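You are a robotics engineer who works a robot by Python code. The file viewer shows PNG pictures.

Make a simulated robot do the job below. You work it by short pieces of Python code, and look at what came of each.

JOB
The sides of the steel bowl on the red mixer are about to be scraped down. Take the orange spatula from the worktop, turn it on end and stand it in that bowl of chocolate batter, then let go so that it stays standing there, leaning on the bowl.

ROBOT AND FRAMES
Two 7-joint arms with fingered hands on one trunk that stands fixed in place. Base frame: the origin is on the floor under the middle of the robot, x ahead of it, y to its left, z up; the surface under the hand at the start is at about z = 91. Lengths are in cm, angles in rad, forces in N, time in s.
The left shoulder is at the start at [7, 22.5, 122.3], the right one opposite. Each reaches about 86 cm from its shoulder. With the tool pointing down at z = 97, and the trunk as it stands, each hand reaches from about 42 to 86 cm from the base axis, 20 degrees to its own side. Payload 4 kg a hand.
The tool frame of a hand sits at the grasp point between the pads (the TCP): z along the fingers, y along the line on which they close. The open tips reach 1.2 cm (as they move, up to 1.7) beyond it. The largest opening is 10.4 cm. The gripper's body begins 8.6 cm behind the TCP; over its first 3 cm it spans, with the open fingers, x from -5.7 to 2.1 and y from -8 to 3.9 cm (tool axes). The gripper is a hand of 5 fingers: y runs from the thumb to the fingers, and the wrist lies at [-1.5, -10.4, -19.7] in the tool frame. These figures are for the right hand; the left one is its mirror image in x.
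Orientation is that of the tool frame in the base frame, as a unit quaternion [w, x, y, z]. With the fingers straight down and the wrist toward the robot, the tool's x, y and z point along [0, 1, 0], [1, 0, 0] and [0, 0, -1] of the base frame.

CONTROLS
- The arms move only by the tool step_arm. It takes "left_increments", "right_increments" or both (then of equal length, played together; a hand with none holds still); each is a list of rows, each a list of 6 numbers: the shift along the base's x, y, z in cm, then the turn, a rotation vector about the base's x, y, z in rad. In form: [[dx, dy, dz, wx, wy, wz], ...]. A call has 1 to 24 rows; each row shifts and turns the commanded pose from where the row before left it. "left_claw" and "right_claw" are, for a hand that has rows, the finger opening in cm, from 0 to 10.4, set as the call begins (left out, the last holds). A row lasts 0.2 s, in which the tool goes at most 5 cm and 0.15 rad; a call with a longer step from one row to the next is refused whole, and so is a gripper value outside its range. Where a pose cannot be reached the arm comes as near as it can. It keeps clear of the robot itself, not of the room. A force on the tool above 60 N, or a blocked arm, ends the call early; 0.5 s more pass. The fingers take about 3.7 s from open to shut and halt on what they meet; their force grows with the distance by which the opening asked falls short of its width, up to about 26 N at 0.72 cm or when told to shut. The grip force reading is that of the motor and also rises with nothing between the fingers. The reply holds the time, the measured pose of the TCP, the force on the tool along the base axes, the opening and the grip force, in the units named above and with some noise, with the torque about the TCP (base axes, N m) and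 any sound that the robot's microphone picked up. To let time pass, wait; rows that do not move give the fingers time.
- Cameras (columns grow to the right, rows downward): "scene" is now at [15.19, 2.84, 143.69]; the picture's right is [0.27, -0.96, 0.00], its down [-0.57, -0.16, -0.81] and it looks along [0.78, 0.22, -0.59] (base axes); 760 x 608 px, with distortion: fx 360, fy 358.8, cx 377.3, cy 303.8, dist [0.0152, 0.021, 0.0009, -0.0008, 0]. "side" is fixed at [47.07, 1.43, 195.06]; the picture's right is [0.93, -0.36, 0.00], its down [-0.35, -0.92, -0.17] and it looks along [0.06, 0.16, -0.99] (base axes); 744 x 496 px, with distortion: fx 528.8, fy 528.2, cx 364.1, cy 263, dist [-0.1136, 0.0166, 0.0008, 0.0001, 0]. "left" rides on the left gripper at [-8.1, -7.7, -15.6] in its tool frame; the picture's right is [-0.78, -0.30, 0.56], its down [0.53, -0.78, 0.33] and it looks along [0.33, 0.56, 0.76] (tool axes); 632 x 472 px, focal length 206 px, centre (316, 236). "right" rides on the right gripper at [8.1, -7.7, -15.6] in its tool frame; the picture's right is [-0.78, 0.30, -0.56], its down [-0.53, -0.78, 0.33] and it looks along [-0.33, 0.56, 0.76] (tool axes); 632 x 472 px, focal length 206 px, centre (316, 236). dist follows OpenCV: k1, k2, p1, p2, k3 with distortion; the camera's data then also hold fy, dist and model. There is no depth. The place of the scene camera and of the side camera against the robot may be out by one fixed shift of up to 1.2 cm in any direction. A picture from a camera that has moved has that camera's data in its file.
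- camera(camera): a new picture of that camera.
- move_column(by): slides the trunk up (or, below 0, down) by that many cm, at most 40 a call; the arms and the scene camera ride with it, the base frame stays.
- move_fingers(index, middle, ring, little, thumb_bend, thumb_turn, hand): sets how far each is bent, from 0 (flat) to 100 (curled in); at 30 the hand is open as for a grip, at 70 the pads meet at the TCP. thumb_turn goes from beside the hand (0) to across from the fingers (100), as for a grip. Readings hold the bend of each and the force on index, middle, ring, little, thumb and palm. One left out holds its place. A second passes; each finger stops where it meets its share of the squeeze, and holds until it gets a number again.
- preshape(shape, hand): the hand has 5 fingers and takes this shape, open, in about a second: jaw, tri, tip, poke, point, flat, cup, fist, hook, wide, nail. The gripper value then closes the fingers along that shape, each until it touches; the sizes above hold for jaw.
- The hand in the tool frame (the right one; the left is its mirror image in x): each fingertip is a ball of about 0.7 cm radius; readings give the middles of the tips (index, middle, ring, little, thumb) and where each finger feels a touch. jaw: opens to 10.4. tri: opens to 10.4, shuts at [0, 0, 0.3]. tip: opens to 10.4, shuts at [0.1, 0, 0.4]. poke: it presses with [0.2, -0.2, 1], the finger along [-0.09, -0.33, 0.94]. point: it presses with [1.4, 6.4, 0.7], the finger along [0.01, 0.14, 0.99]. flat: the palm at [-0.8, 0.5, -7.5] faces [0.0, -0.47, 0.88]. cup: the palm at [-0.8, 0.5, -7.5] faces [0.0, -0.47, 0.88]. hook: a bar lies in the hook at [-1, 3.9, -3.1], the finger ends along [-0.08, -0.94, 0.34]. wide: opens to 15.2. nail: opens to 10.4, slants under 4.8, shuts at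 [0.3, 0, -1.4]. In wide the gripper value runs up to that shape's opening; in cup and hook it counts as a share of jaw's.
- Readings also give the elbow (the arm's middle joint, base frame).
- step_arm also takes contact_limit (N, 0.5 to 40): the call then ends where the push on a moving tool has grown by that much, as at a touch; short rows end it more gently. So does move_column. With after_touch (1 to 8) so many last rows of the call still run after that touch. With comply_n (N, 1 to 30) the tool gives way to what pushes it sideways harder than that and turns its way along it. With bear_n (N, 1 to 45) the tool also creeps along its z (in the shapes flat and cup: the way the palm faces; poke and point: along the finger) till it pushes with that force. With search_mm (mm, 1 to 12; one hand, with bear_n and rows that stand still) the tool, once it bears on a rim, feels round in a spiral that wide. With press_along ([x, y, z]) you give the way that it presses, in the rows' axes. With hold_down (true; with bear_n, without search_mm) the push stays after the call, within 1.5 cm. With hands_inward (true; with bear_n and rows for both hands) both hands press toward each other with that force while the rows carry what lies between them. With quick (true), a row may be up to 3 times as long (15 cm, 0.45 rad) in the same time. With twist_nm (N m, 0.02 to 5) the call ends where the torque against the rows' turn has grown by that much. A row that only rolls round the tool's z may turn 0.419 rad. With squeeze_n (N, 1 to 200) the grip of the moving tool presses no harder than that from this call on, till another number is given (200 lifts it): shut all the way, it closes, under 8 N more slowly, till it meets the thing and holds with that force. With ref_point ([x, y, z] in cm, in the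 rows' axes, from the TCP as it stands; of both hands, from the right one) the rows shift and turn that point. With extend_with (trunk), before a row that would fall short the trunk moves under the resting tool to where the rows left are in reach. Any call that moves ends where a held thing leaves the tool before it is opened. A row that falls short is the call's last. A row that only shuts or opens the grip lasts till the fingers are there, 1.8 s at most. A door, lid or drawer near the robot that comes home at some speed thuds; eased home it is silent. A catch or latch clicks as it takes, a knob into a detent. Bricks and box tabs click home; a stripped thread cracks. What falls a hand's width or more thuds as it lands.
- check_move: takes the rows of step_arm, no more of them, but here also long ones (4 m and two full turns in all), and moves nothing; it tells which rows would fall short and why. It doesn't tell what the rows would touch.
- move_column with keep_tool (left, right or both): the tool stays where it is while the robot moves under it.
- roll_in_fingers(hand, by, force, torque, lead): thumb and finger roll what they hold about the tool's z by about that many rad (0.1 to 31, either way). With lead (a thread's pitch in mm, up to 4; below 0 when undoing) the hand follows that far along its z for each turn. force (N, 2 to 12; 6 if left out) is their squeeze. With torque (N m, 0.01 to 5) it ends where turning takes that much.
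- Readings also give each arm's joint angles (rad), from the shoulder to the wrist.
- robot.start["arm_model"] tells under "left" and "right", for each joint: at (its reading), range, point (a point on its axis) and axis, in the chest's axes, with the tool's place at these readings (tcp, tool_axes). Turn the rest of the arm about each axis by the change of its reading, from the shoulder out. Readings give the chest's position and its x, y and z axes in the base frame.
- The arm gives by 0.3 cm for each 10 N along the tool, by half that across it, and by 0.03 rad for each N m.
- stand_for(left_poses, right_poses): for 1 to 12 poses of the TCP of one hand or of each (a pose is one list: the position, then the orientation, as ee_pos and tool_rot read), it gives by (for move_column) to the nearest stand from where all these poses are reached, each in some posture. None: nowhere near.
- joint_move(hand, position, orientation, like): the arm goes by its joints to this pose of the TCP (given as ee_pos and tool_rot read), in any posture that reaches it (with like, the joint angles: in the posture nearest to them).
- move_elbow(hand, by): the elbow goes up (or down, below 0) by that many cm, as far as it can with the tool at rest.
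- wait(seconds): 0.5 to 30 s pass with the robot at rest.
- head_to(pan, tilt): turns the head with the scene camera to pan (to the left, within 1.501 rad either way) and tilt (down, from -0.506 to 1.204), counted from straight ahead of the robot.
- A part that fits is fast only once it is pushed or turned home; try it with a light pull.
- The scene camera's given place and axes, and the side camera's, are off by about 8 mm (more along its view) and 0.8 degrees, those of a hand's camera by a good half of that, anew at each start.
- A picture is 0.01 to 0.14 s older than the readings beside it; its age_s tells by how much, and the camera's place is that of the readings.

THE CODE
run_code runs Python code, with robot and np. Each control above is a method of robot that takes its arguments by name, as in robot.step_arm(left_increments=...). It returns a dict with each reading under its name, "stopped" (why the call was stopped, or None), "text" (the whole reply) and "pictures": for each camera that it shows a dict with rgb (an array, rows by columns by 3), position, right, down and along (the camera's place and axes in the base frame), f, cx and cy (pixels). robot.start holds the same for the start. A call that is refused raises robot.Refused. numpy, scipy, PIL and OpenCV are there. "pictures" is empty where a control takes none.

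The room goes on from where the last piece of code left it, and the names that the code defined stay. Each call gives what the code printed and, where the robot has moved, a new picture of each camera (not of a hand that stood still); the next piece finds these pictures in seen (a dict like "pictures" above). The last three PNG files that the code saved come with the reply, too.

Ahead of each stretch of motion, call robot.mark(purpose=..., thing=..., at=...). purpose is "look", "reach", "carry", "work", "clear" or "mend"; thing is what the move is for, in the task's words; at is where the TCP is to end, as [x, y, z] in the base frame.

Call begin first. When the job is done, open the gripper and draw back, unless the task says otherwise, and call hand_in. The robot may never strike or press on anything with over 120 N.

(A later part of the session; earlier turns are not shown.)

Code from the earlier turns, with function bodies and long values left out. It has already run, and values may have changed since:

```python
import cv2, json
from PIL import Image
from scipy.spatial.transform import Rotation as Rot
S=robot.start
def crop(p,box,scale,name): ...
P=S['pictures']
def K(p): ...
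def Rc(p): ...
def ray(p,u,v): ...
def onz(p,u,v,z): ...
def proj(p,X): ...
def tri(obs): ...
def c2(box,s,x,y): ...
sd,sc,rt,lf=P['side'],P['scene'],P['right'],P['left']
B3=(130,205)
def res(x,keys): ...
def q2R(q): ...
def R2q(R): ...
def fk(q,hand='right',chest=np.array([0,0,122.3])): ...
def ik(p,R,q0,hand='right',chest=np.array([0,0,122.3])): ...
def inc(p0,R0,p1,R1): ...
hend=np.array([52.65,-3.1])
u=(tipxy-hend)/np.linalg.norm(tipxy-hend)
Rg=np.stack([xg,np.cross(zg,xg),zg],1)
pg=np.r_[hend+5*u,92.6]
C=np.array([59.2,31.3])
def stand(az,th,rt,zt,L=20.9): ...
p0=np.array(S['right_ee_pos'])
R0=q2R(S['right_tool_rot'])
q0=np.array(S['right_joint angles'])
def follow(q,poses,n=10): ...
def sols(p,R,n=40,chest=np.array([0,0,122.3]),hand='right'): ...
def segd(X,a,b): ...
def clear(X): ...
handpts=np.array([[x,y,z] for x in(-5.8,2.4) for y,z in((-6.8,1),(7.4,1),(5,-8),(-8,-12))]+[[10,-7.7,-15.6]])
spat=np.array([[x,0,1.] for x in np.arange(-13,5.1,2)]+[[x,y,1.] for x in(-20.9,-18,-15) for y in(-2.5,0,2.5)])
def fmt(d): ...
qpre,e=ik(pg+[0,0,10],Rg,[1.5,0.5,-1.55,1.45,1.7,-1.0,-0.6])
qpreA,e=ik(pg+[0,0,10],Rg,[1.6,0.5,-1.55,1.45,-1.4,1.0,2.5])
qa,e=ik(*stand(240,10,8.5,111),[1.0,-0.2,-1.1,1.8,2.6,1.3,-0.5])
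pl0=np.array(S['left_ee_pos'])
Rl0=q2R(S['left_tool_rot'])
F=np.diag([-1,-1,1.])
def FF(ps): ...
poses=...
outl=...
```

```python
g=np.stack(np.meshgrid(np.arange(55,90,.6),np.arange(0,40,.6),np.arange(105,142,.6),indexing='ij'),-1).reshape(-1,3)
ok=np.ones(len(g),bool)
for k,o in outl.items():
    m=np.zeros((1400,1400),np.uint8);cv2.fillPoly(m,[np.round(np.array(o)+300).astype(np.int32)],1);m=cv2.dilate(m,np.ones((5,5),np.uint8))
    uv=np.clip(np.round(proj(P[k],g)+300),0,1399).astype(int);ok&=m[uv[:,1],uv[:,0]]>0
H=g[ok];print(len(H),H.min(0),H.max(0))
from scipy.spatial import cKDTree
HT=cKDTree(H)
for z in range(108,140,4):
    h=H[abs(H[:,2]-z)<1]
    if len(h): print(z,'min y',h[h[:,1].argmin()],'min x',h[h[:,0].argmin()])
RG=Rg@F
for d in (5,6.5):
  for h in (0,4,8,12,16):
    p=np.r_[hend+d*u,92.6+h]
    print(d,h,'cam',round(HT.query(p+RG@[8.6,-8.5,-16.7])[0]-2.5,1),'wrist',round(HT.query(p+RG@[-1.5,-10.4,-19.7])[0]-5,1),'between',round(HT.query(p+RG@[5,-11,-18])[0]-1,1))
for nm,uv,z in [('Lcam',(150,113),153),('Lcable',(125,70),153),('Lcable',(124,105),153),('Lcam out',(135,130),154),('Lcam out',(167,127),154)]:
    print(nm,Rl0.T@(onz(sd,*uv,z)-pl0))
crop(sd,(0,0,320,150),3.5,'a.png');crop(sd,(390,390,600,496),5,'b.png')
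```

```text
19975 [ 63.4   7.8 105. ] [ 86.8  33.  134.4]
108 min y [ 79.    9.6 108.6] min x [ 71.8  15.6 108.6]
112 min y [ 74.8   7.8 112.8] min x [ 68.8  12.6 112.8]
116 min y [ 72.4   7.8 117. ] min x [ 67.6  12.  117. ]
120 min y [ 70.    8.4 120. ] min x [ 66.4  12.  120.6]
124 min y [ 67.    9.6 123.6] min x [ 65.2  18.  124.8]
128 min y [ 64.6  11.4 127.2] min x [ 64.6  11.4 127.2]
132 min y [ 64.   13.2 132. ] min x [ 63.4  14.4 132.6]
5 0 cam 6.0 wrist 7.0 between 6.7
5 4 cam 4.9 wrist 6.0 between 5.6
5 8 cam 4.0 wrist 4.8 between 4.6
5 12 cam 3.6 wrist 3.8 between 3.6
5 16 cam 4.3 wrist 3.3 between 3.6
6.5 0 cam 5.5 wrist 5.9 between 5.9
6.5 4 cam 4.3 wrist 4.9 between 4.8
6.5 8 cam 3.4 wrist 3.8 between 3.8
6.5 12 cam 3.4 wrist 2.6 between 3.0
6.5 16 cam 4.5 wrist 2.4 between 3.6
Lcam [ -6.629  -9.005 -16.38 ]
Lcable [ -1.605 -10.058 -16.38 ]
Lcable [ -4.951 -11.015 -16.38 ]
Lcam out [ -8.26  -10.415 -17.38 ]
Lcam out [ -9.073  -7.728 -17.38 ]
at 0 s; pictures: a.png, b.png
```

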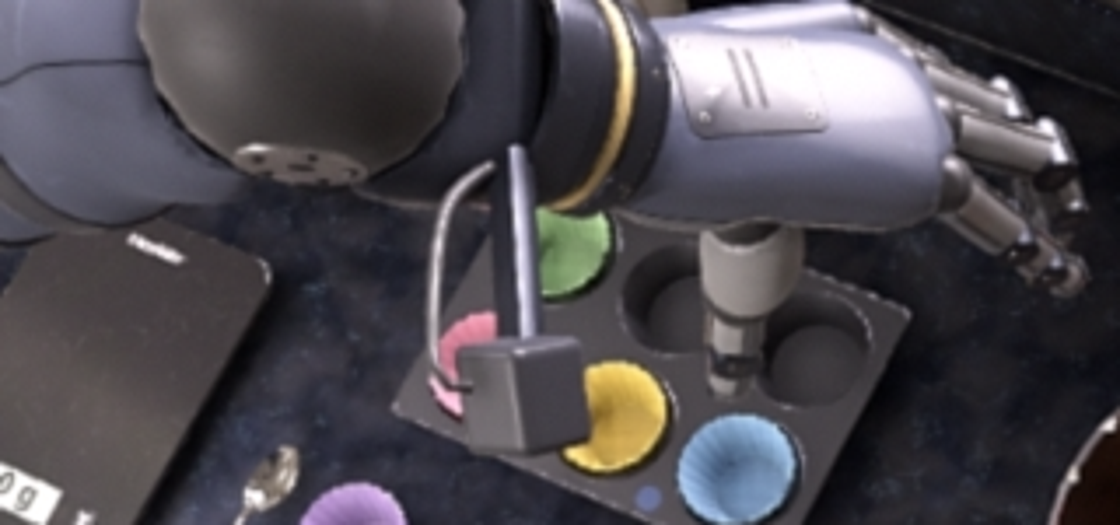

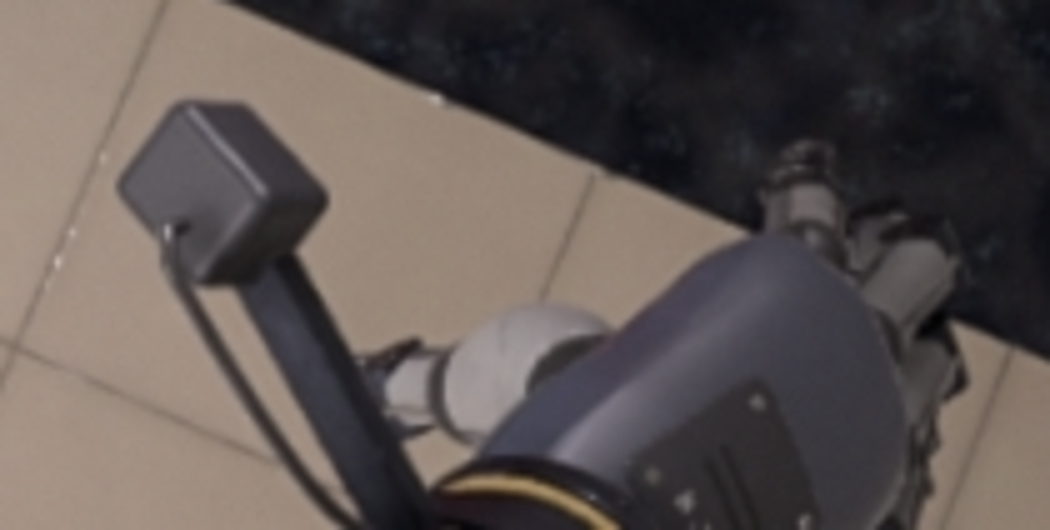

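```python
def rows_of(fn,vmax=3.5,wmax=0.14,ramp=2,n=None):
    # fn(s)->(p,R); even pace with short ramps
    ss=np.linspace(0,1,401);ps=[fn(s) for s in ss]
    d=[0]+[max(np.linalg.norm(b[0]-a[0])/vmax,np.linalg.norm(Rot.from_matrix(b[1]@a[1].T).as_rotvec())/wmax) for a,b in zip(ps[:-1],ps[1:])]
    L=np.cumsum(d)
    n=n or int(np.ceil(L[-1]+ramp))
    w=np.array([min(1,(i+1)/(ramp+1),(n-i)/(ramp+1)) for i in range(n)]);t=np.r_[0,np.cumsum(w)]/w.sum()*L[-1]
    ps=[fn(s) for s in np.interp(t,L,ss)]
    return [inc(*a,*b) for a,b in zip(ps[:-1],ps[1:])],ps
def bez(pts,s):
    pts=[np.array(p,float) for p in pts]
    while len(pts)>1: pts=[a+(b-a)*s for a,b in zip(pts[:-1],pts[1:])]
    return pts[0]
def slerp(Ra,Rb,s): return Rot.from_rotvec(Rot.from_matrix(Rb@Ra.T).as_rotvec()*s).as_matrix()@Ra
def pose(r): return np.array(r['right_ee_pos']),q2R(r['right_tool_rot'])
def show(r): print('\n'.join(l for l in r['text'].split('\n') if not l.startswith('left')),'\nstopped:',r['stopped'])
ppre=np.array([57.7,-5.0,97.5])
rows,ps=rows_of(lambda s:(bez([p0,[56.5,-12,108],ppre],s),slerp(R0,RG,s)))
print(len(rows),[round(min(HT.query(p+R@[8.6,-8.5,-16.7])[0]-2.5,HT.query(p+R@[-1.5,-10.4,-19.7])[0]-5),1) for p,R in ps])
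ck=robot.check_move(right_increments=rows)['text'];print(ck)
if ck.startswith('every row'):
    robot.mark(purpose='reach',thing='orange spatula',at=[58.1,-4.1,92.5])
    r=robot.preshape(shape='tri',hand='right');print(r['right_fingertips'],r['right_bend'])
    r=robot.step_arm(right_increments=rows,right_claw=4.0);show(r)
```

```text
15 [24.5, 23.4, 21.3, 18.4, 15.9, 13.9, 12.3, 10.5, 8.7, 7.5, 6.6, 5.9, 5.7, 5.5, 5.4, 5.4]
every row is in reach
right fingertips at the last pose, as now bent (base frame): [[57.2, -10.8, 97.1], [55.5, -10.6, 97.0], [53.9, -10.3, 97.4], [52.4, -9.9, 99.3], [58.7, 0.8, 97.2]]
[[0.76, 5.79, 0.36], [-0.92, 5.94, 0.45], [-2.5, -0.7, -5.31], [-3.75, -0.85, -5.49], [0.01, -5.83, 0.2]] [31.0, 30.0, 93.0, 92.0, 30.0, 97.0]
time_s: 4.4
right_ee_pos: [57.68, -4.95, 97.55]
right_tool_rot: [0.002, 0.996, -0.089, -0.001]
right_wrist_force: [-0.1, 0.7, -0.4]
right_torque: [-0.02, -0.01, -0.04]
right_gripper_width: 4.12
right_gripper_force: 0.0
right_shape: tri
right_bend: [55.0, 55.0, 95.0, 96.0, 53.0, 100.0]
right_finger forces: [0.0, 0.0, 0.0, 0.1, 0.1, 0.0]
right_fingertips: [[0.86, 2.68, 0.34], [-0.85, 2.72, 0.32], [-2.47, -0.73, -5.49], [-3.61, -0.82, -6.12], [-0.04, -2.75, 0.31]]
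right_joint angles: [1.616, -0.052, -1.855, 0.97, -1.627, 1.958, -0.424]
right_elbow: [39.72, -18.92, 123.31]
right joints allow a turn about the tool's z of: [0.698, -2.618]
trunk travel left (down, up): [-71.8, 22.2]
chest position: [-0.02, 0.11, 122.31]
chest axes: [[1.0, 0.0, -0.0003], [0.0, 1.0, -0.0002], [0.0003, 0.0002, 1.0]]
head pan, tilt: [0.271, 0.632] 
stopped: None
at 4 s; pictures: scene, right, side
```

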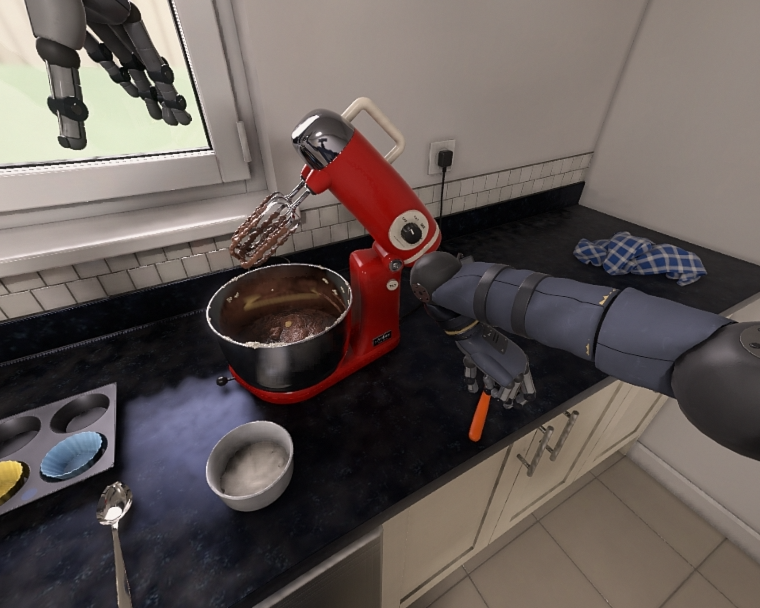

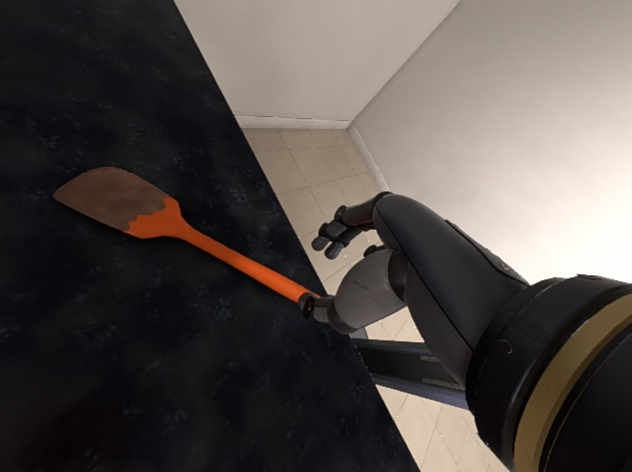

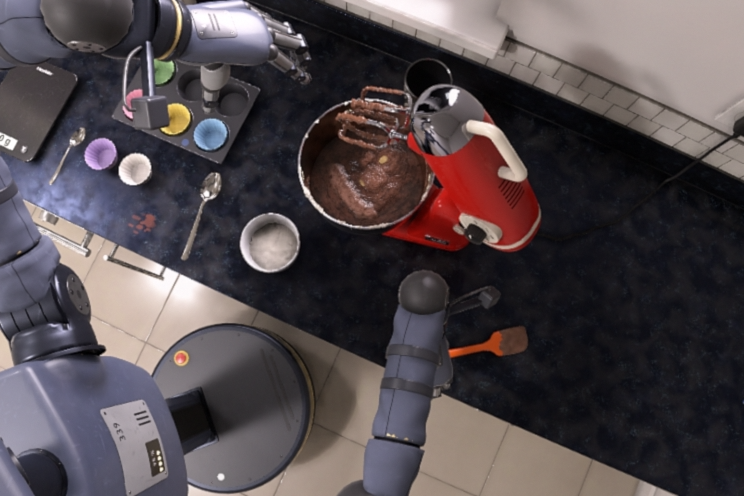

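```python
P1=dict(seen);r1=r
p1,R1=pose(r)
from PIL import ImageDraw
def overlay(p,box,scale,name,pts=(),lines=()):
    im=Image.fromarray(p['rgb']).crop(box);im=im.resize((int(im.width*scale),int(im.height*scale)),Image.BICUBIC)
    im=Image.fromarray((255*(np.asarray(im)/255.)**0.7).astype(np.uint8))
    d=ImageDraw.Draw(im)
    T=lambda X:(proj(p,X)+0.5-np.array(box[:2]))*scale
    for X in pts:
        x,y=T(X)[0];d.ellipse([x-3,y-3,x+3,y+3],fill=(0,255,0))
    for Ls in lines: d.line([tuple(v) for v in T(np.array(Ls))],fill=(0,255,255))
    im.save(name)
tips=p1+np.array(r['right_fingertips'])@R1.T
ln=[[*(hend+t*u),91.6] for t in np.linspace(0,25.9,10)]
overlay(P1['right'],(40,150,400,350),3.5,'a.png',list(tips)+[np.r_[hend+5.5*u,91.6]],[ln])
overlay(P1['scene'],(440,330,560,450),8,'b.png',list(tips)+[np.r_[hend+5.5*u,91.6]],[ln])
def orange(p):
    h=cv2.cvtColor(p['rgb'],cv2.COLOR_RGB2HSV);return (h[...,0]>=5)&(h[...,0]<=16)&(h[...,1]>150)&(h[...,2]>105)
nrm=np.array([-u[1],u[0]])
for nm,p in [('r1',P1['right']),('r0',rt),('l0',lf),('scene',sc),('side',sd)]:
    vv,uu=np.nonzero(orange(p));X=np.array([onz(p,a,b,91.6) for a,b in zip(uu,vv)])
    t=(X[:,:2]-hend)@u;w=(X[:,:2]-hend)@nrm
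    out=[]
    for t0 in (2,4,5.5,7,9,12,15):
        m=(abs(t-t0)<.5)&(abs(w)<3)
        if m.sum(): out.append((t0,round(float(w[m].mean()),2),round(float(w[m].max()-w[m].min()),2)))
    print(nm,out)
print('corner',tri([(P1['right'],53,196),(rt,*c2(B3,8,795,135))]))
print('neck',tri([(P1['right'],190,235),(rt,*c2(B3,8,660,365))]))
```

```text
r1 [(2, -1.47, 0.0), (4, -0.63, 1.94), (5.5, -0.64, 1.89), (7, -0.67, 1.85), (9, -0.66, 1.66), (12, -0.66, 1.36), (15, -0.65, 1.25)]
r0 [(2, -0.12, 1.92), (4, -0.11, 1.85), (5.5, -0.11, 1.89), (7, -0.15, 1.78), (9, -0.07, 1.65), (12, -0.13, 1.43), (15, -0.16, 1.31)]
l0 [(2, -0.22, 1.88), (4, -0.19, 1.9), (5.5, -0.18, 1.81), (7, -0.22, 1.71), (9, -0.21, 1.61), (12, -0.22, 1.25), (15, -0.26, 1.28)]
scene [(2, 0.14, 1.78), (4, 0.16, 1.8), (5.5, 0.12, 1.74), (7, 0.17, 1.66), (9, 0.15, 1.53), (12, 0.18, 1.27), (15, 0.16, 1.2)]
side [(2, 0.46, 1.95), (4, 0.49, 1.92), (5.5, 0.48, 1.92), (7, 0.48, 1.84), (9, 0.46, 1.73), (12, 0.45, 1.43), (15, 0.46, 1.4)]
corner (array([77.41 , -5.458, 92.522]), [0.31, 0.31])
neck (array([68.53 , -6.1  , 93.007]), [0.18, 0.18])
at 4 s; pictures: a.png, b.png
```

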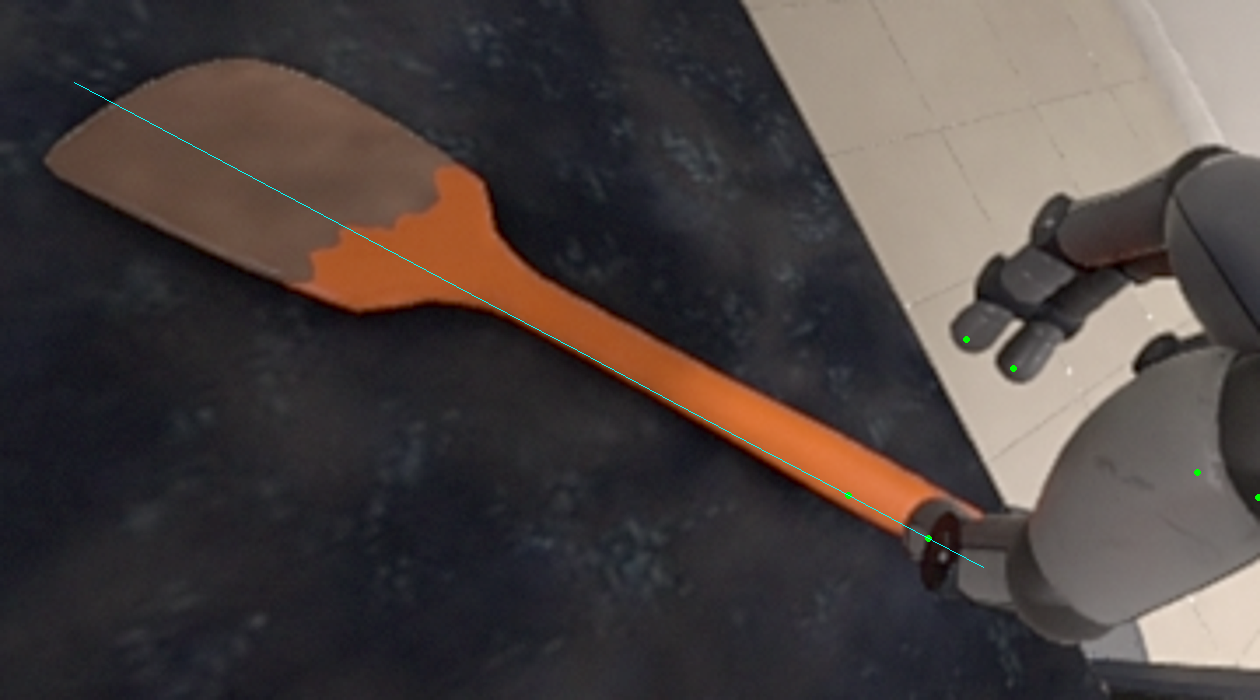

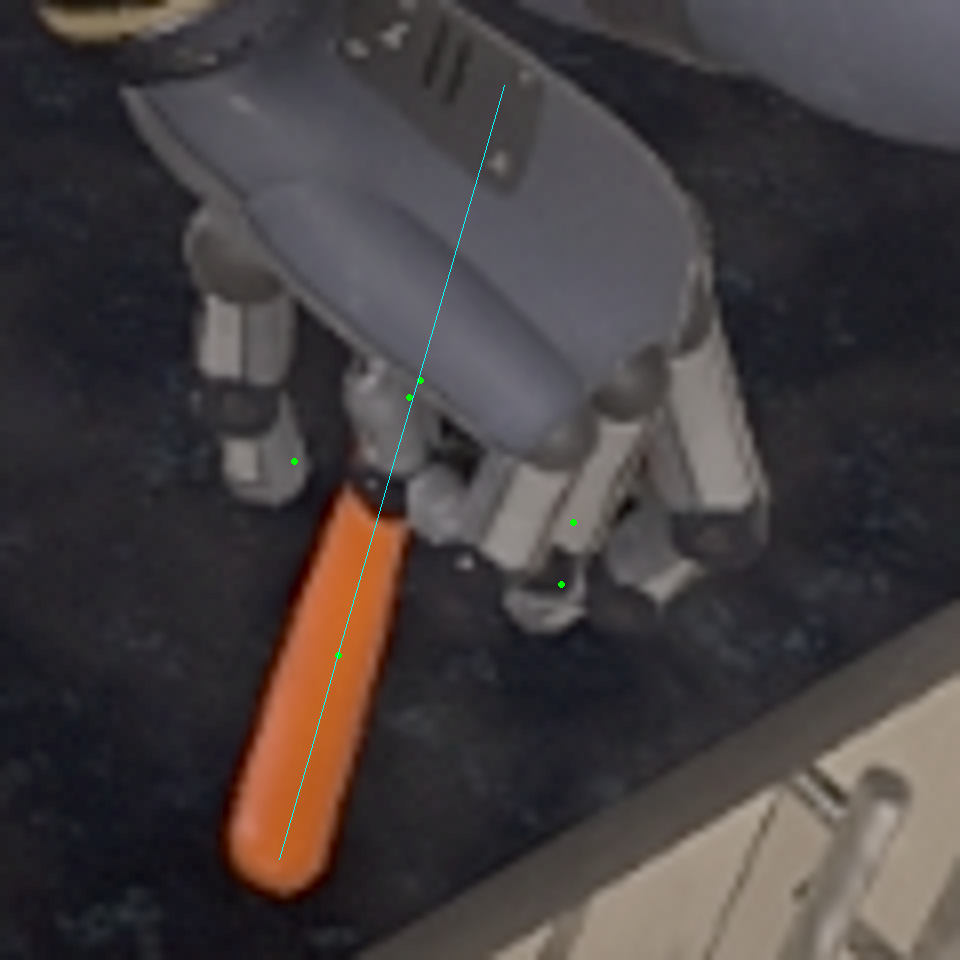

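```python
gxy=hend+5.8*u-0.35*nrm;print(gxy)
robot.mark(purpose='reach',thing='orange spatula',at=[float(gxy[0]),float(gxy[1]),92.1])
pa=ppre
wp=[pa+(np.r_[gxy,94.5]-pa)*np.array([a,a,b]) for a,b in((.45,.33),(.8,.67),(1,1))]+[np.r_[gxy,z] for z in (93.6,93.1,92.7,92.4,92.15,91.9,91.65,91.4,91.15)]
rows=[];q=pa
for w in wp: rows.append([*map(float,w-q),0,0,0]);q=w
r=robot.step_arm(right_increments=rows,contact_limit=2.5);show(r)
```

```text
[58.3   -4.455]
time_s: 7.0
right_ee_pos: [58.27, -4.43, 93.27]
right_tool_rot: [0.002, 0.996, -0.088, 0.0]
right_wrist_force: [0.1, -0.2, -0.2]
right_torque: [-0.01, 0.02, -0.02]
right_gripper_width: 4.12
right_gripper_force: 0.1
right_shape: tri
right_bend: [55.0, 55.0, 95.0, 96.0, 53.0, 100.0]
right_finger forces: [0.0, 0.3, 0.0, 0.1, 0.0, 0.1]
right_fingertips: [[0.86, 2.68, 0.34], [-0.93, 2.76, 0.39], [-2.47, -0.73, -5.49], [-3.61, -0.82, -6.12], [-0.04, -2.75, 0.31]]
right_joint angles: [1.491, -0.086, -1.78, 0.878, -1.78, 1.953, -0.457]
right_elbow: [39.41, -17.63, 119.27]
right joints allow a turn about the tool's z of: [0.524, -2.443]
trunk travel left (down, up): [-71.7, 22.3]
chest position: [0.09, -0.0, 122.26]
chest axes: [[1.0, 0.0, -0.0003], [0.0, 1.0, -0.0001], [0.0003, 0.0001, 1.0]]
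head pan, tilt: [0.271, 0.632]
stopped in row 6 (right hand): the force on the tool changed by as much as was asked; the commanded pose now lies on the row's line, as far along as the tool got 
stopped: stopped in row 6 (right hand): the force on the tool changed by as much as was asked; the commanded pose now lies on the row's line, as far along as the tool got
at 7 s; pictures: scene, right, side
```

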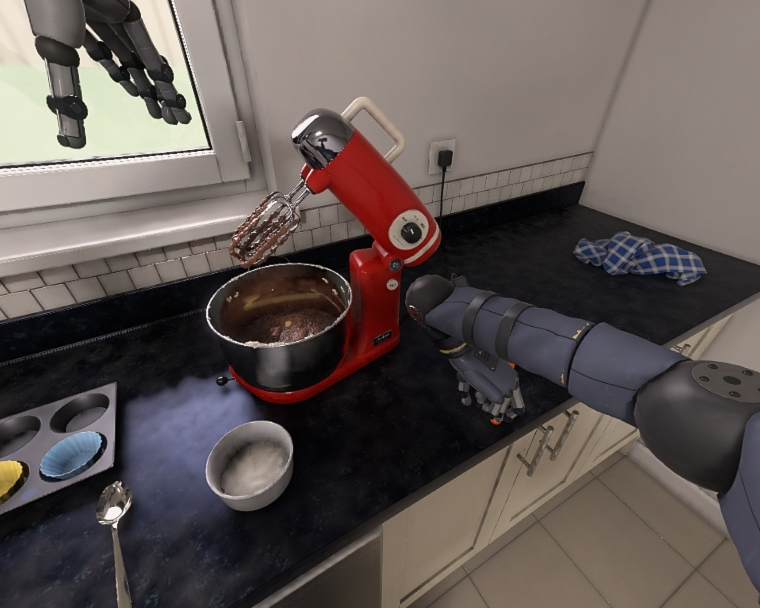

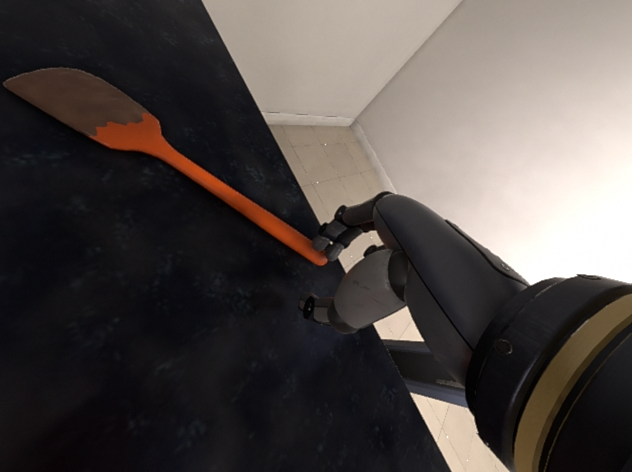

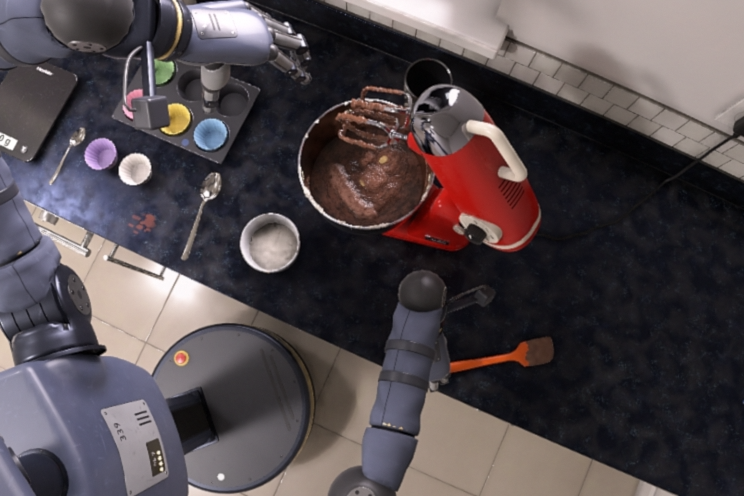

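```python
P2=dict(seen);r2=r;p2,R2=pose(r)
def axis_fit(p,z=91.6):
    vv,uu=np.nonzero(orange(p));X=np.array([onz(p,a,b,z) for a,b in zip(uu,vv)])[:,:2]
    t=(X-hend)@u;w=(X-hend)@nrm
    k=(abs(w)<10)&(t>-5)&(t<35);t=t[k];w=w[k]
    out=[]
    for t0 in np.arange(4,28,1.5):
        m=(abs(t-t0)<.5)
        if m.sum(): out.append((float(t0),round(float(w[m].mean()),2),round(float(w[m].max()-w[m].min()),2)))
    return round(t.min(),2),out
for k in ('right','side','scene'): print(k,axis_fit(P2[k]))
print('before',axis_fit(P1['right']))
print('corner now',onz(P2['right'],3,84,91.4),'before',onz(P1['right'],53,196,91.4))
new=robot.camera(camera='side')['pictures']['side'];print('side again',axis_fit(new))
tips=p2+np.array(r['right_fingertips'])@R2.T
overlay(P2['right'],(220,170,400,350),6,'a.png',list(tips))
overlay(P2['scene'],(440,340,560,460),8,'b.png',list(tips))
overlay(new,(380,280,580,420),5,'c.png',[],[ln])
```

```text
right (np.float64(4.12), [(4.0, -2.99, 0.55), (5.5, -2.82, 1.16), (7.0, -3.0, 1.55), (8.5, -3.31, 1.89), (10.0, -3.35, 1.92), (11.5, -3.41, 1.84), (13.0, -3.49, 1.61), (14.5, -3.6, 1.36), (16.0, -3.6, 1.34), (17.5, -3.57, 1.4), (19.0, -3.59, 1.37), (20.5, -3.61, 1.32), (22.0, -3.62, 2.19), (23.5, -3.5, 4.49), (25.0, -2.43, 4.28)])
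side (np.float64(9.57), [(10.0, -2.24, 1.8), (11.5, -2.2, 1.76), (13.0, -2.27, 1.58), (14.5, -2.33, 1.39), (16.0, -2.36, 1.35), (17.5, -2.37, 1.36), (19.0, -2.38, 1.36), (20.5, -2.46, 1.32), (22.0, -2.49, 1.63), (23.5, -2.61, 3.98), (25.0, -1.73, 4.36)])
scene (np.float64(4.0), [(4.0, -2.42, 1.13), (19.0, -2.98, 0.44)])
before (np.float64(2.46), [(4.0, -0.63, 1.94), (5.5, -0.64, 1.89), (7.0, -0.67, 1.85), (8.5, -0.65, 1.71), (10.0, -0.66, 1.54), (11.5, -0.64, 1.4), (13.0, -0.65, 1.29), (14.5, -0.64, 1.24), (16.0, -0.63, 1.25), (17.5, -0.61, 2.44), (19.0, -0.44, 4.53), (20.5, 0.63, 1.86)])
corner now [81.706 -9.64  91.4  ] before [77.611 -5.774 91.4  ]
side again (np.float64(9.57), [(10.0, -2.24, 1.8), (11.5, -2.2, 1.76), (13.0, -2.29, 1.54), (14.5, -2.33, 1.39), (16.0, -2.34, 1.39), (17.5, -2.37, 1.36), (19.0, -2.38, 1.36), (20.5, -2.44, 1.29), (22.0, -2.47, 1.78), (23.5, -2.61, 3.98), (25.0, -1.72, 4.36)])
at 7 s; pictures: a.png, b.png, c.png
```

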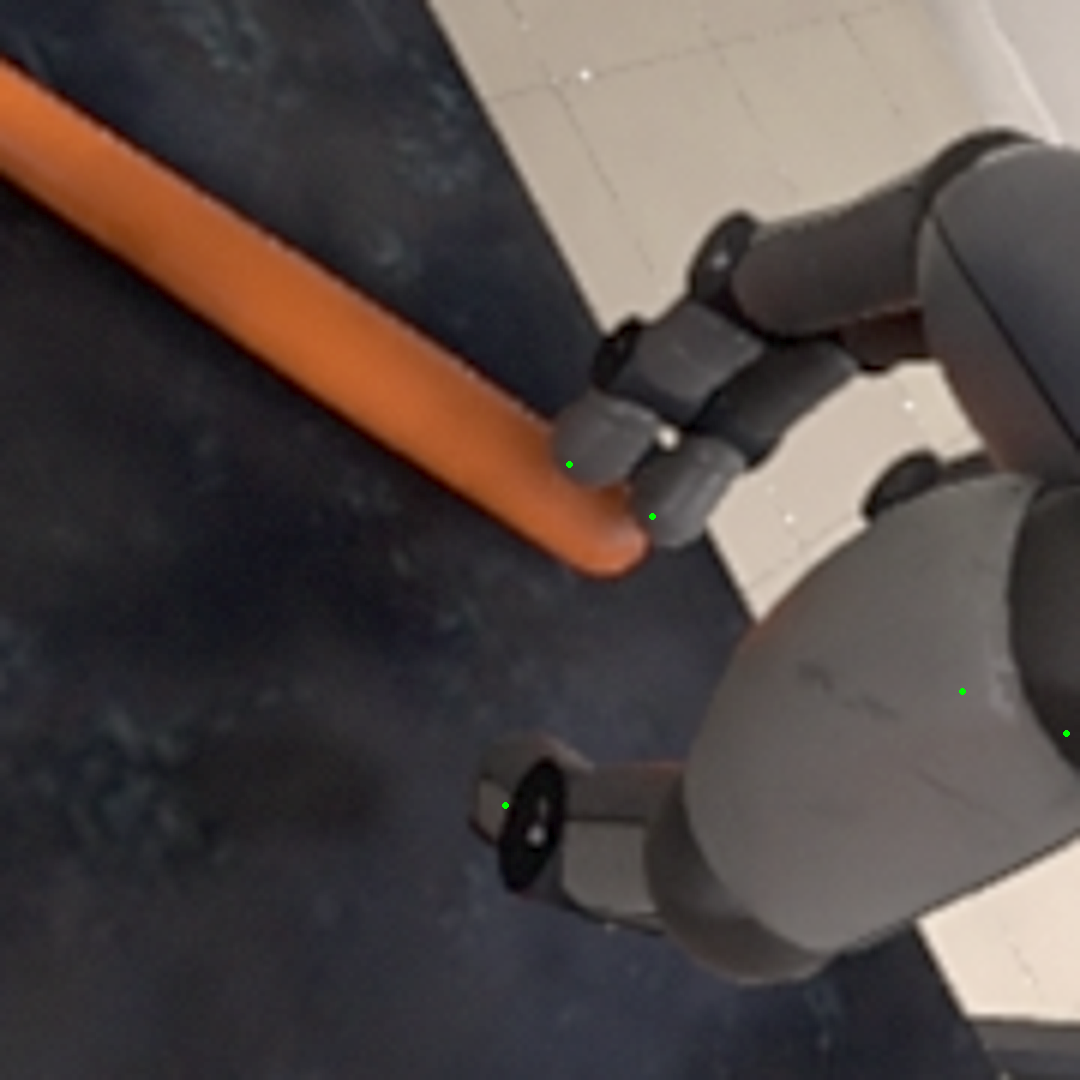

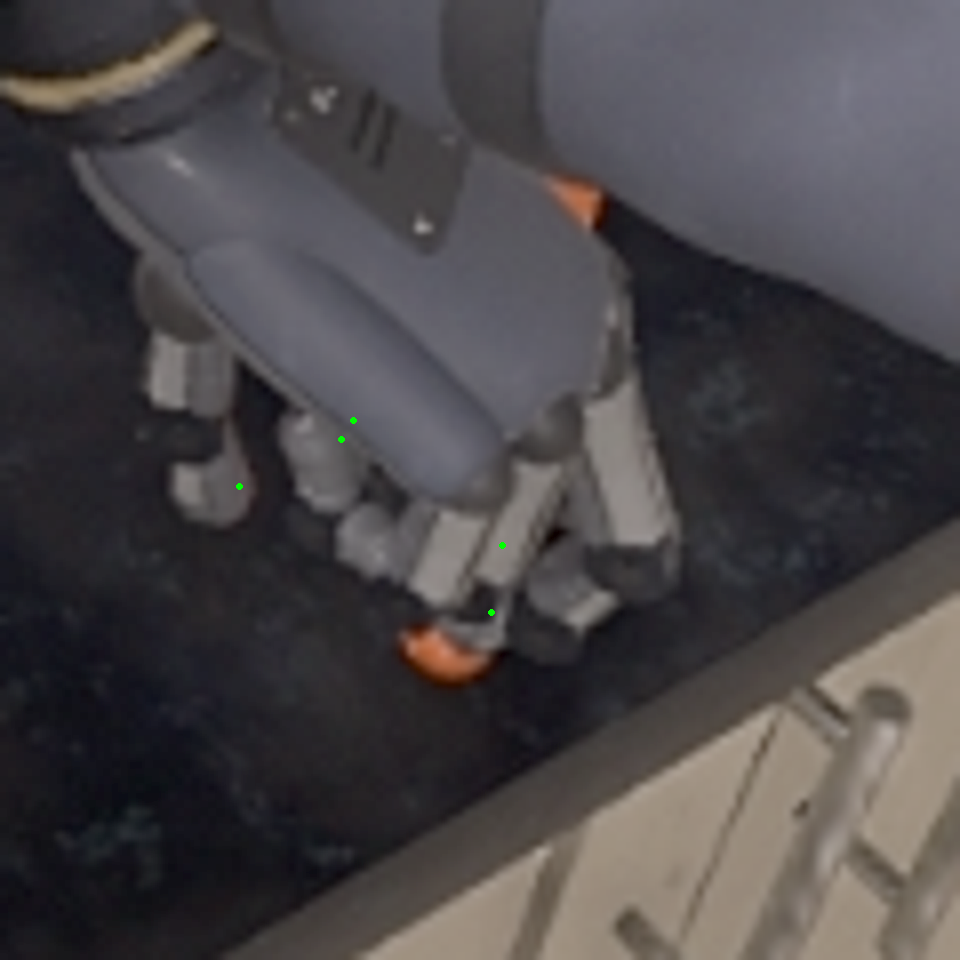

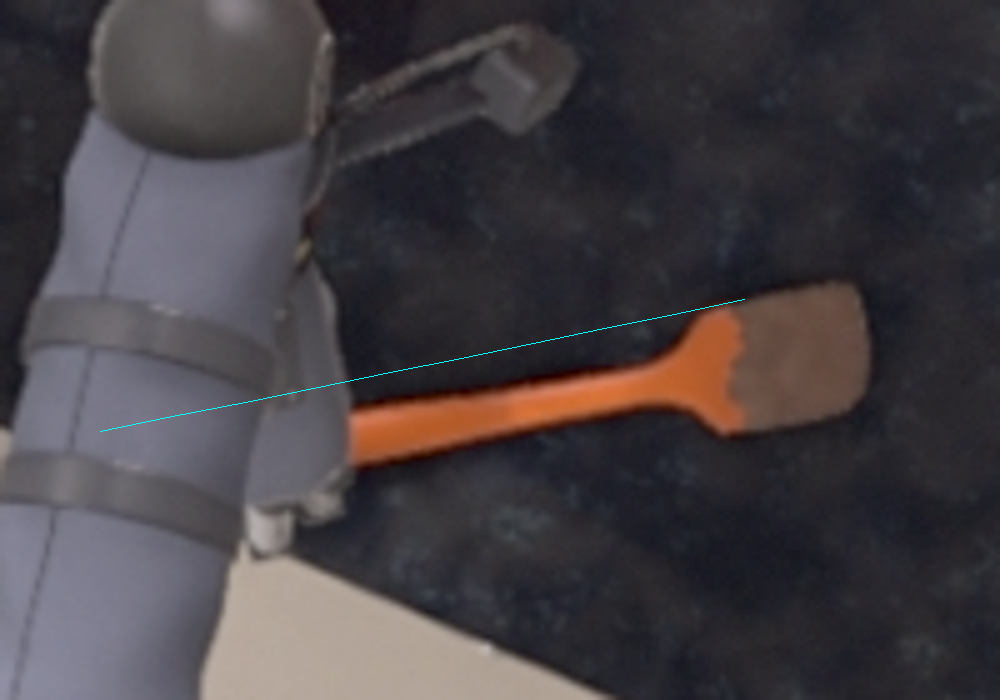

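```python
gxy=hend+10.5*u-3.05*nrm
RG2=Rot.from_rotvec([0,0,np.radians(-1.2)]).as_matrix()@RG
robot.mark(purpose='mend',thing='orange spatula',at=[float(gxy[0]),float(gxy[1]),92.1])
rows,ps=rows_of(lambda s:(bez([p2,p2+[0,0,1.8],np.r_[gxy,95.3],np.r_[gxy,93.5]],s),slerp(R2,RG2,s)),vmax=1.6,ramp=1)
ck=robot.check_move(right_increments=rows+[[0,0,-2,0,0,0]])['text'];print(len(rows),ck)
if ck.startswith('every row'):
    r=robot.step_arm(right_increments=rows)
    f=axis_fit(r['pictures']['right']);print(f)
    w=[b for a,b,c in f[1] if a in(11.5,13.0)]
    if not r['stopped'] and len(w)==2 and abs(np.mean(w)+3.42)<0.35:
        robot.mark(purpose='reach',thing='orange spatula',at=[float(gxy[0]),float(gxy[1]),92.1])
        r=robot.step_arm(right_increments=[[0,0,-d,0,0,0] for d in(.45,.4,.3,.25,.2,.2,.2,.2,.2)],contact_limit=2.5)
    show(r)
```

```text
6 every row is in reach
right fingertips at the last pose, as now bent (base frame): [[62.8, -10.8, 91.2], [61.0, -10.4, 91.2], [60.1, -6.8, 97.1], [59.1, -6.5, 97.7], [63.0, -5.2, 91.3]]
Traceback (most recent call last):
  File "code14", line 9, in <module>
    f=axis_fit(r['pictures']['right']);print(f)
               ~~~~~~~~~~~~~^^^^^^^^^
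KeyError: 'right'
at 8 s; pictures: scene, right, side
```

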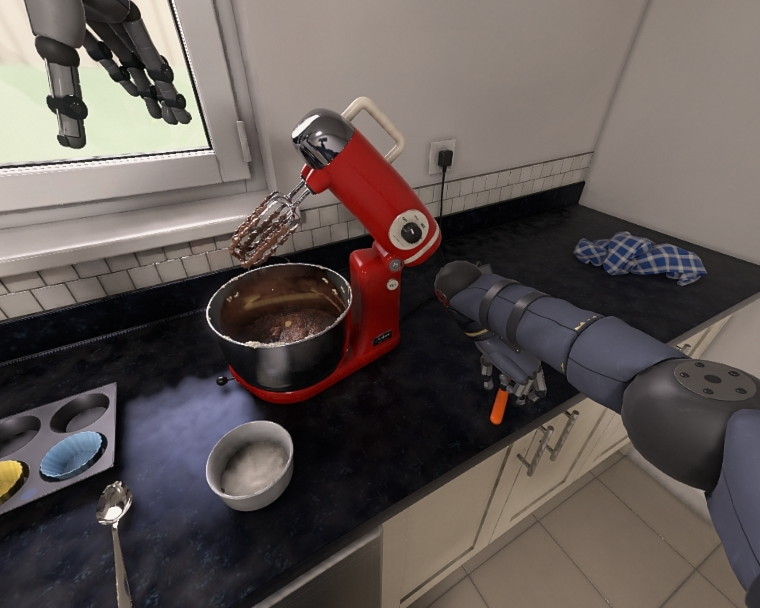

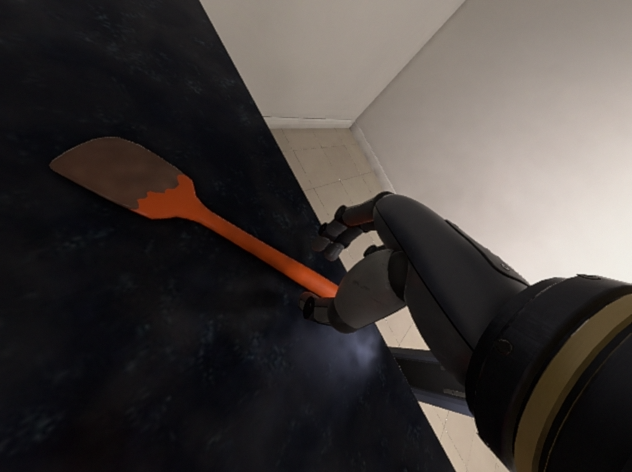

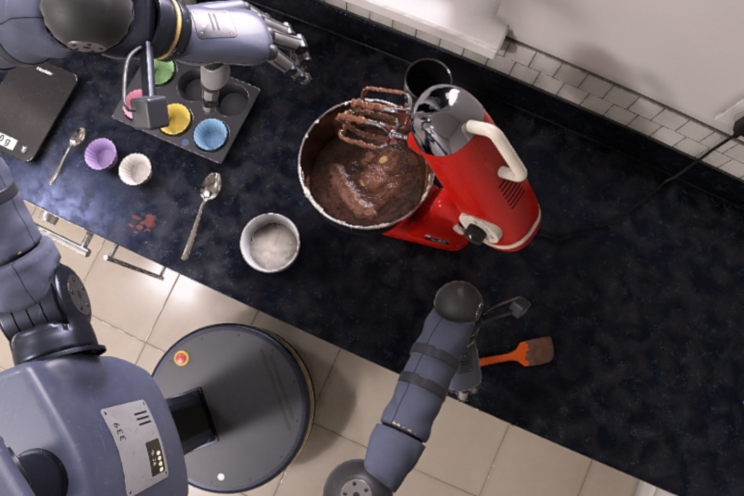

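```python
print(pose(r)[0],r['stopped'],axis_fit(seen['right']))
robot.mark(purpose='reach',thing='orange spatula',at=[float(gxy[0]),float(gxy[1]),92.1])
r=robot.step_arm(right_increments=[[0,0,-d,0,0,0] for d in(.45,.4,.3,.25,.2,.2,.2,.2,.2)],contact_limit=2.5)
show(r)
```

```text
[62.47 -8.02 93.7 ] None (np.float64(6.24), [(7.0, -3.36, 1.73), (8.5, -3.23, 1.9), (10.0, -3.27, 1.9), (11.5, -3.29, 1.78), (13.0, -3.47, 1.33), (14.5, -3.68, 0.82), (16.0, -3.66, 0.37), (17.5, -3.62, 0.65), (19.0, -3.49, 1.14), (20.5, -3.46, 1.18), (22.0, -3.48, 2.28), (23.5, -3.32, 4.49), (25.0, -2.27, 1.89)])
time_s: 10.1
right_ee_pos: [62.54, -8.01, 92.28]
right_tool_rot: [0.0, 0.995, -0.098, -0.001]
right_wrist_force: [-0.3, 0.1, -0.1]
right_torque: [0.0, -0.01, -0.03]
right_gripper_width: 4.19
right_gripper_force: 0.1
right_shape: tri
right_bend: [55.0, 55.0, 95.0, 96.0, 53.0, 100.0]
right_finger forces: [0.0, 0.0, 0.1, 0.0, 0.0, 0.1]
right_fingertips: [[0.86, 2.68, 0.34], [-0.8, 2.67, 0.3], [-2.47, -0.73, -5.49], [-3.61, -0.82, -6.12], [-0.04, -2.75, 0.31]]
right_joint angles: [1.466, -0.134, -1.82, 0.597, -1.819, 1.873, -0.661]
right_elbow: [39.11, -15.99, 118.44]
right joints allow a turn about the tool's z of: [0.175, -2.443]
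trunk travel left (down, up): [-71.8, 22.2]
chest position: [0.07, 0.01, 122.26]
chest axes: [[1.0, 0.0, -0.0002], [0.0, 1.0, -0.0002], [0.0002, 0.0002, 1.0]]
head pan, tilt: [0.271, 0.632]
stopped in row 6 (right hand): the force on the tool changed by as much as was asked; the commanded pose now lies on the row's line, as far along as the tool got 
stopped: stopped in row 6 (right hand): the force on the tool changed by as much as was asked; the commanded pose now lies on the row's line, as far along as the tool got
at 10 s; pictures: scene, right, side
```

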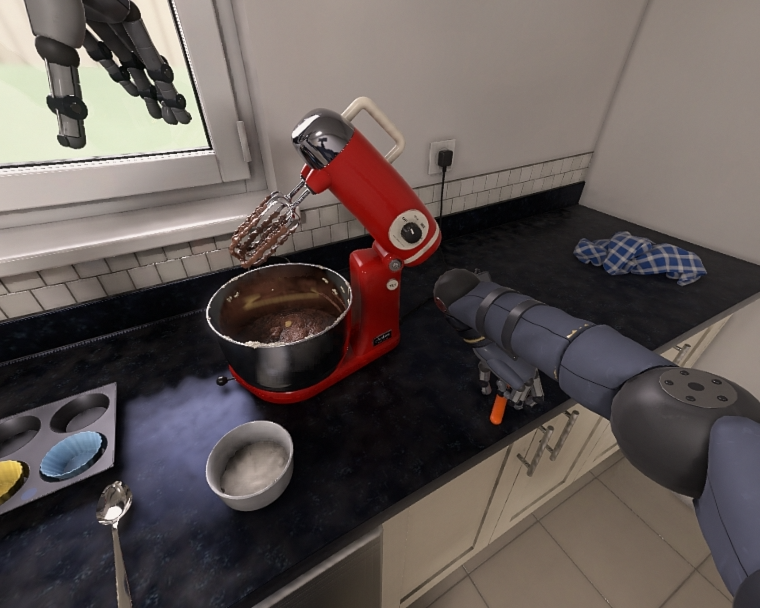

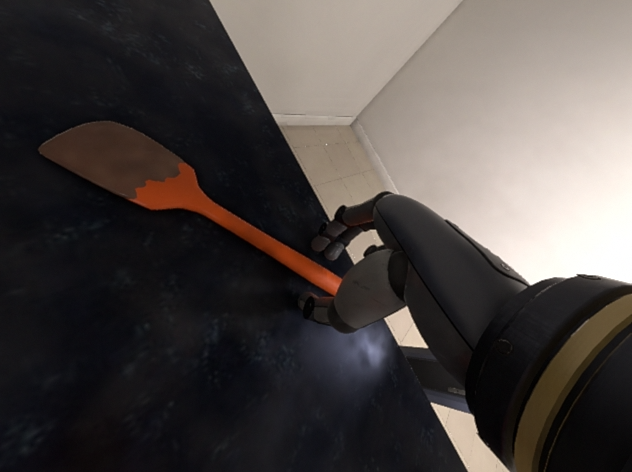

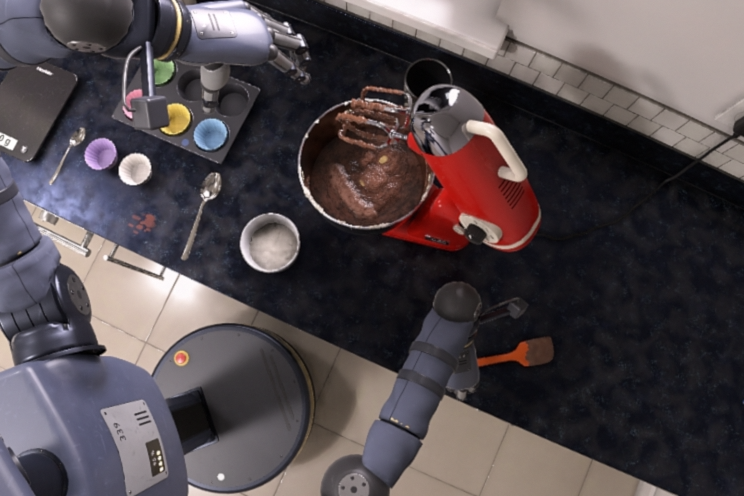

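```python
P3=dict(seen);p3,R3=pose(r)
r=robot.step_arm(right_increments=[[0,0,-0.13,0,0,0]]+[[0]*6]*7,right_claw=0,squeeze_n=14)
show(r)
```

```text
time_s: 12.1
right_ee_pos: [62.5, -8.06, 92.32]
right_tool_rot: [-0.001, 0.995, -0.099, 0.001]
right_wrist_force: [0.1, -0.9, 4.0]
right_mean force: [-0.4, -1.1, 3.41]
right_torque: [-0.01, -0.01, 0.01]
right_gripper_width: 1.0
right_gripper_force: 14.0
right_shape: tri
right_bend: [66.0, 67.0, 96.0, 97.0, 65.0, 100.0]
right_finger forces: [5.3, 4.8, 0.1, 0.1, 9.3, 0.0]
right_fingertips: [[0.89, 1.1, 0.4], [-0.85, 1.09, 0.36], [-2.49, -0.68, -5.72], [-3.62, -0.83, -6.32], [0.04, -1.45, 0.34]]
right_touch: [[0.91, 0.7, 0.69], [-0.87, 0.68, 0.63], -, -, [0.0, -0.98, 0.51]]
right_joint angles: [1.466, -0.133, -1.82, 0.6, -1.819, 1.874, -0.658]
right_elbow: [39.11, -15.99, 118.44]
right joints allow a turn about the tool's z of: [0.175, -2.443]
trunk travel left (down, up): [-71.8, 22.2]
chest position: [0.0, -0.09, 122.19]
chest axes: [[1.0, 0.0, 0.0002], [0.0, 1.0, -0.0001], [-0.0002, 0.0001, 1.0]]
head pan, tilt: [0.271, 0.632] 
stopped: None
at 12 s; pictures: scene, right, side
```

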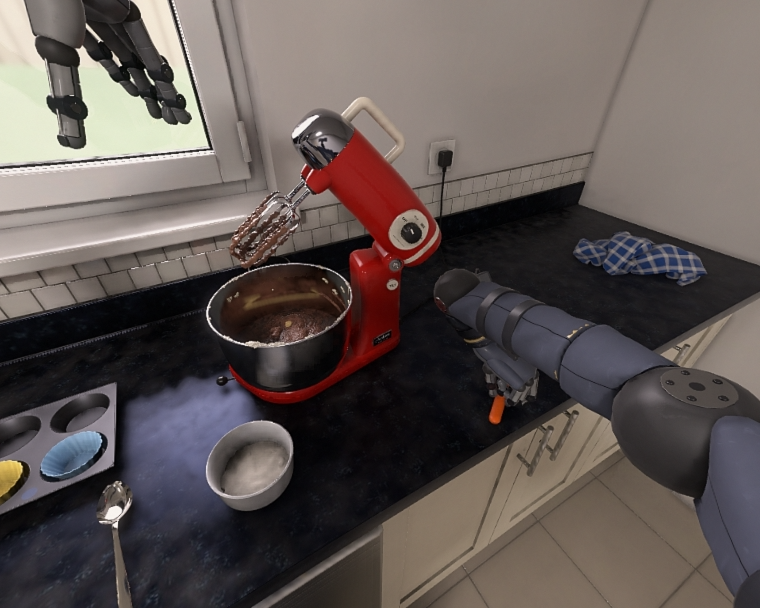

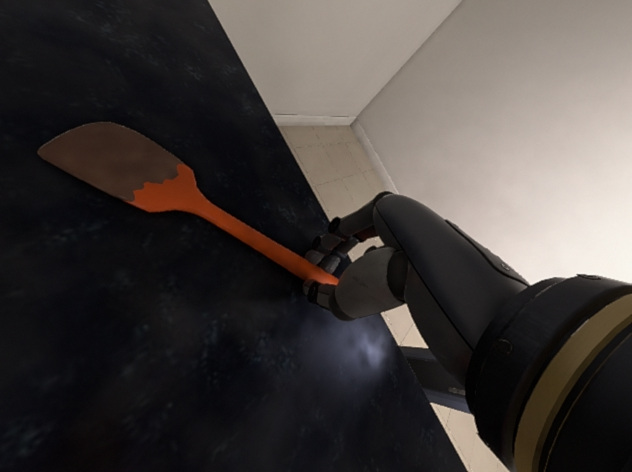

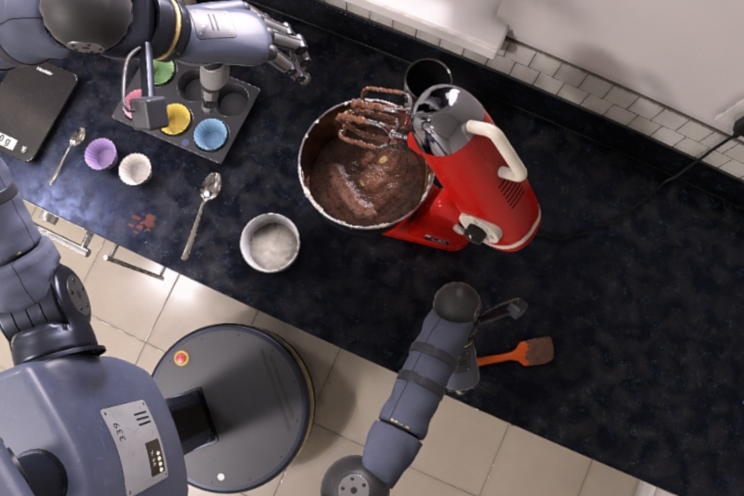

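```python
robot.mark(purpose='mend',thing='orange spatula',at=[float(gxy[0]),float(gxy[1]),91.95])
r=robot.step_arm(right_increments=[[0]*6]*6,right_claw=2.6,bear_n=5)
print(r['right_ee_pos'],r['right_wrist_force'],r['right_gripper_width'],r['right_fingertips'],r['right_finger forces'],r.get('right_touch'),r['stopped'])
r=robot.step_arm(right_increments=[[0]*6]*6,right_claw=0,squeeze_n=18,bear_n=4)
show(r)
```

```text
[62.39, -7.9, 92.23] [0.5, 0.4, 3.2] 2.4 [[0.84, 1.79, 0.37], [-0.9, 1.85, 0.41], [-2.45, -0.87, -5.83], [-3.59, -0.77, -6.44], [0.03, -2.03, 0.23]] [2.3, 0.6, 0.1, 0.1, 0.4, 0.0] [[1.1, 1.89, 1.25], [-1.28, 1.83, 1.24], None, None, [0.42, -2.33, 1.2]] None
time_s: 16.7
right_ee_pos: [62.48, -7.9, 92.25]
right_tool_rot: [-0.001, 0.995, -0.099, 0.001]
right_wrist_force: [0.4, -2.3, 3.2]
right_mean force: [0.28, -1.5, 3.77]
right_torque: [0.0, 0.01, -0.02]
right_gripper_width: 1.06
right_gripper_force: 18.3
right_shape: tri
right_bend: [66.0, 66.0, 100.0, 100.0, 65.0, 100.0]
right_finger forces: [9.2, 8.4, 0.0, 0.0, 16.0, 0.1]
right_fingertips: [[0.72, 1.15, 0.44], [-0.88, 1.32, 0.42], [-2.53, -0.62, -6.4], [-3.66, -0.54, -6.85], [-0.02, -1.25, 0.2]]
right_touch: [[0.75, 0.8, 0.57], [-0.9, 0.8, 0.49], -, -, [0.06, -0.74, 0.37]]
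right_joint angles: [1.466, -0.134, -1.82, 0.597, -1.82, 1.873, -0.66]
right_elbow: [39.11, -15.99, 118.44]
right joints allow a turn about the tool's z of: [0.175, -2.443]
trunk travel left (down, up): [-71.8, 22.2]
chest position: [-0.02, -0.11, 122.19]
chest axes: [[1.0, 0.0, 0.0004], [0.0, 1.0, 0.0001], [-0.0004, -0.0001, 1.0]]
head pan, tilt: [0.271, 0.632] 
stopped: None
at 17 s; pictures: scene, side
```

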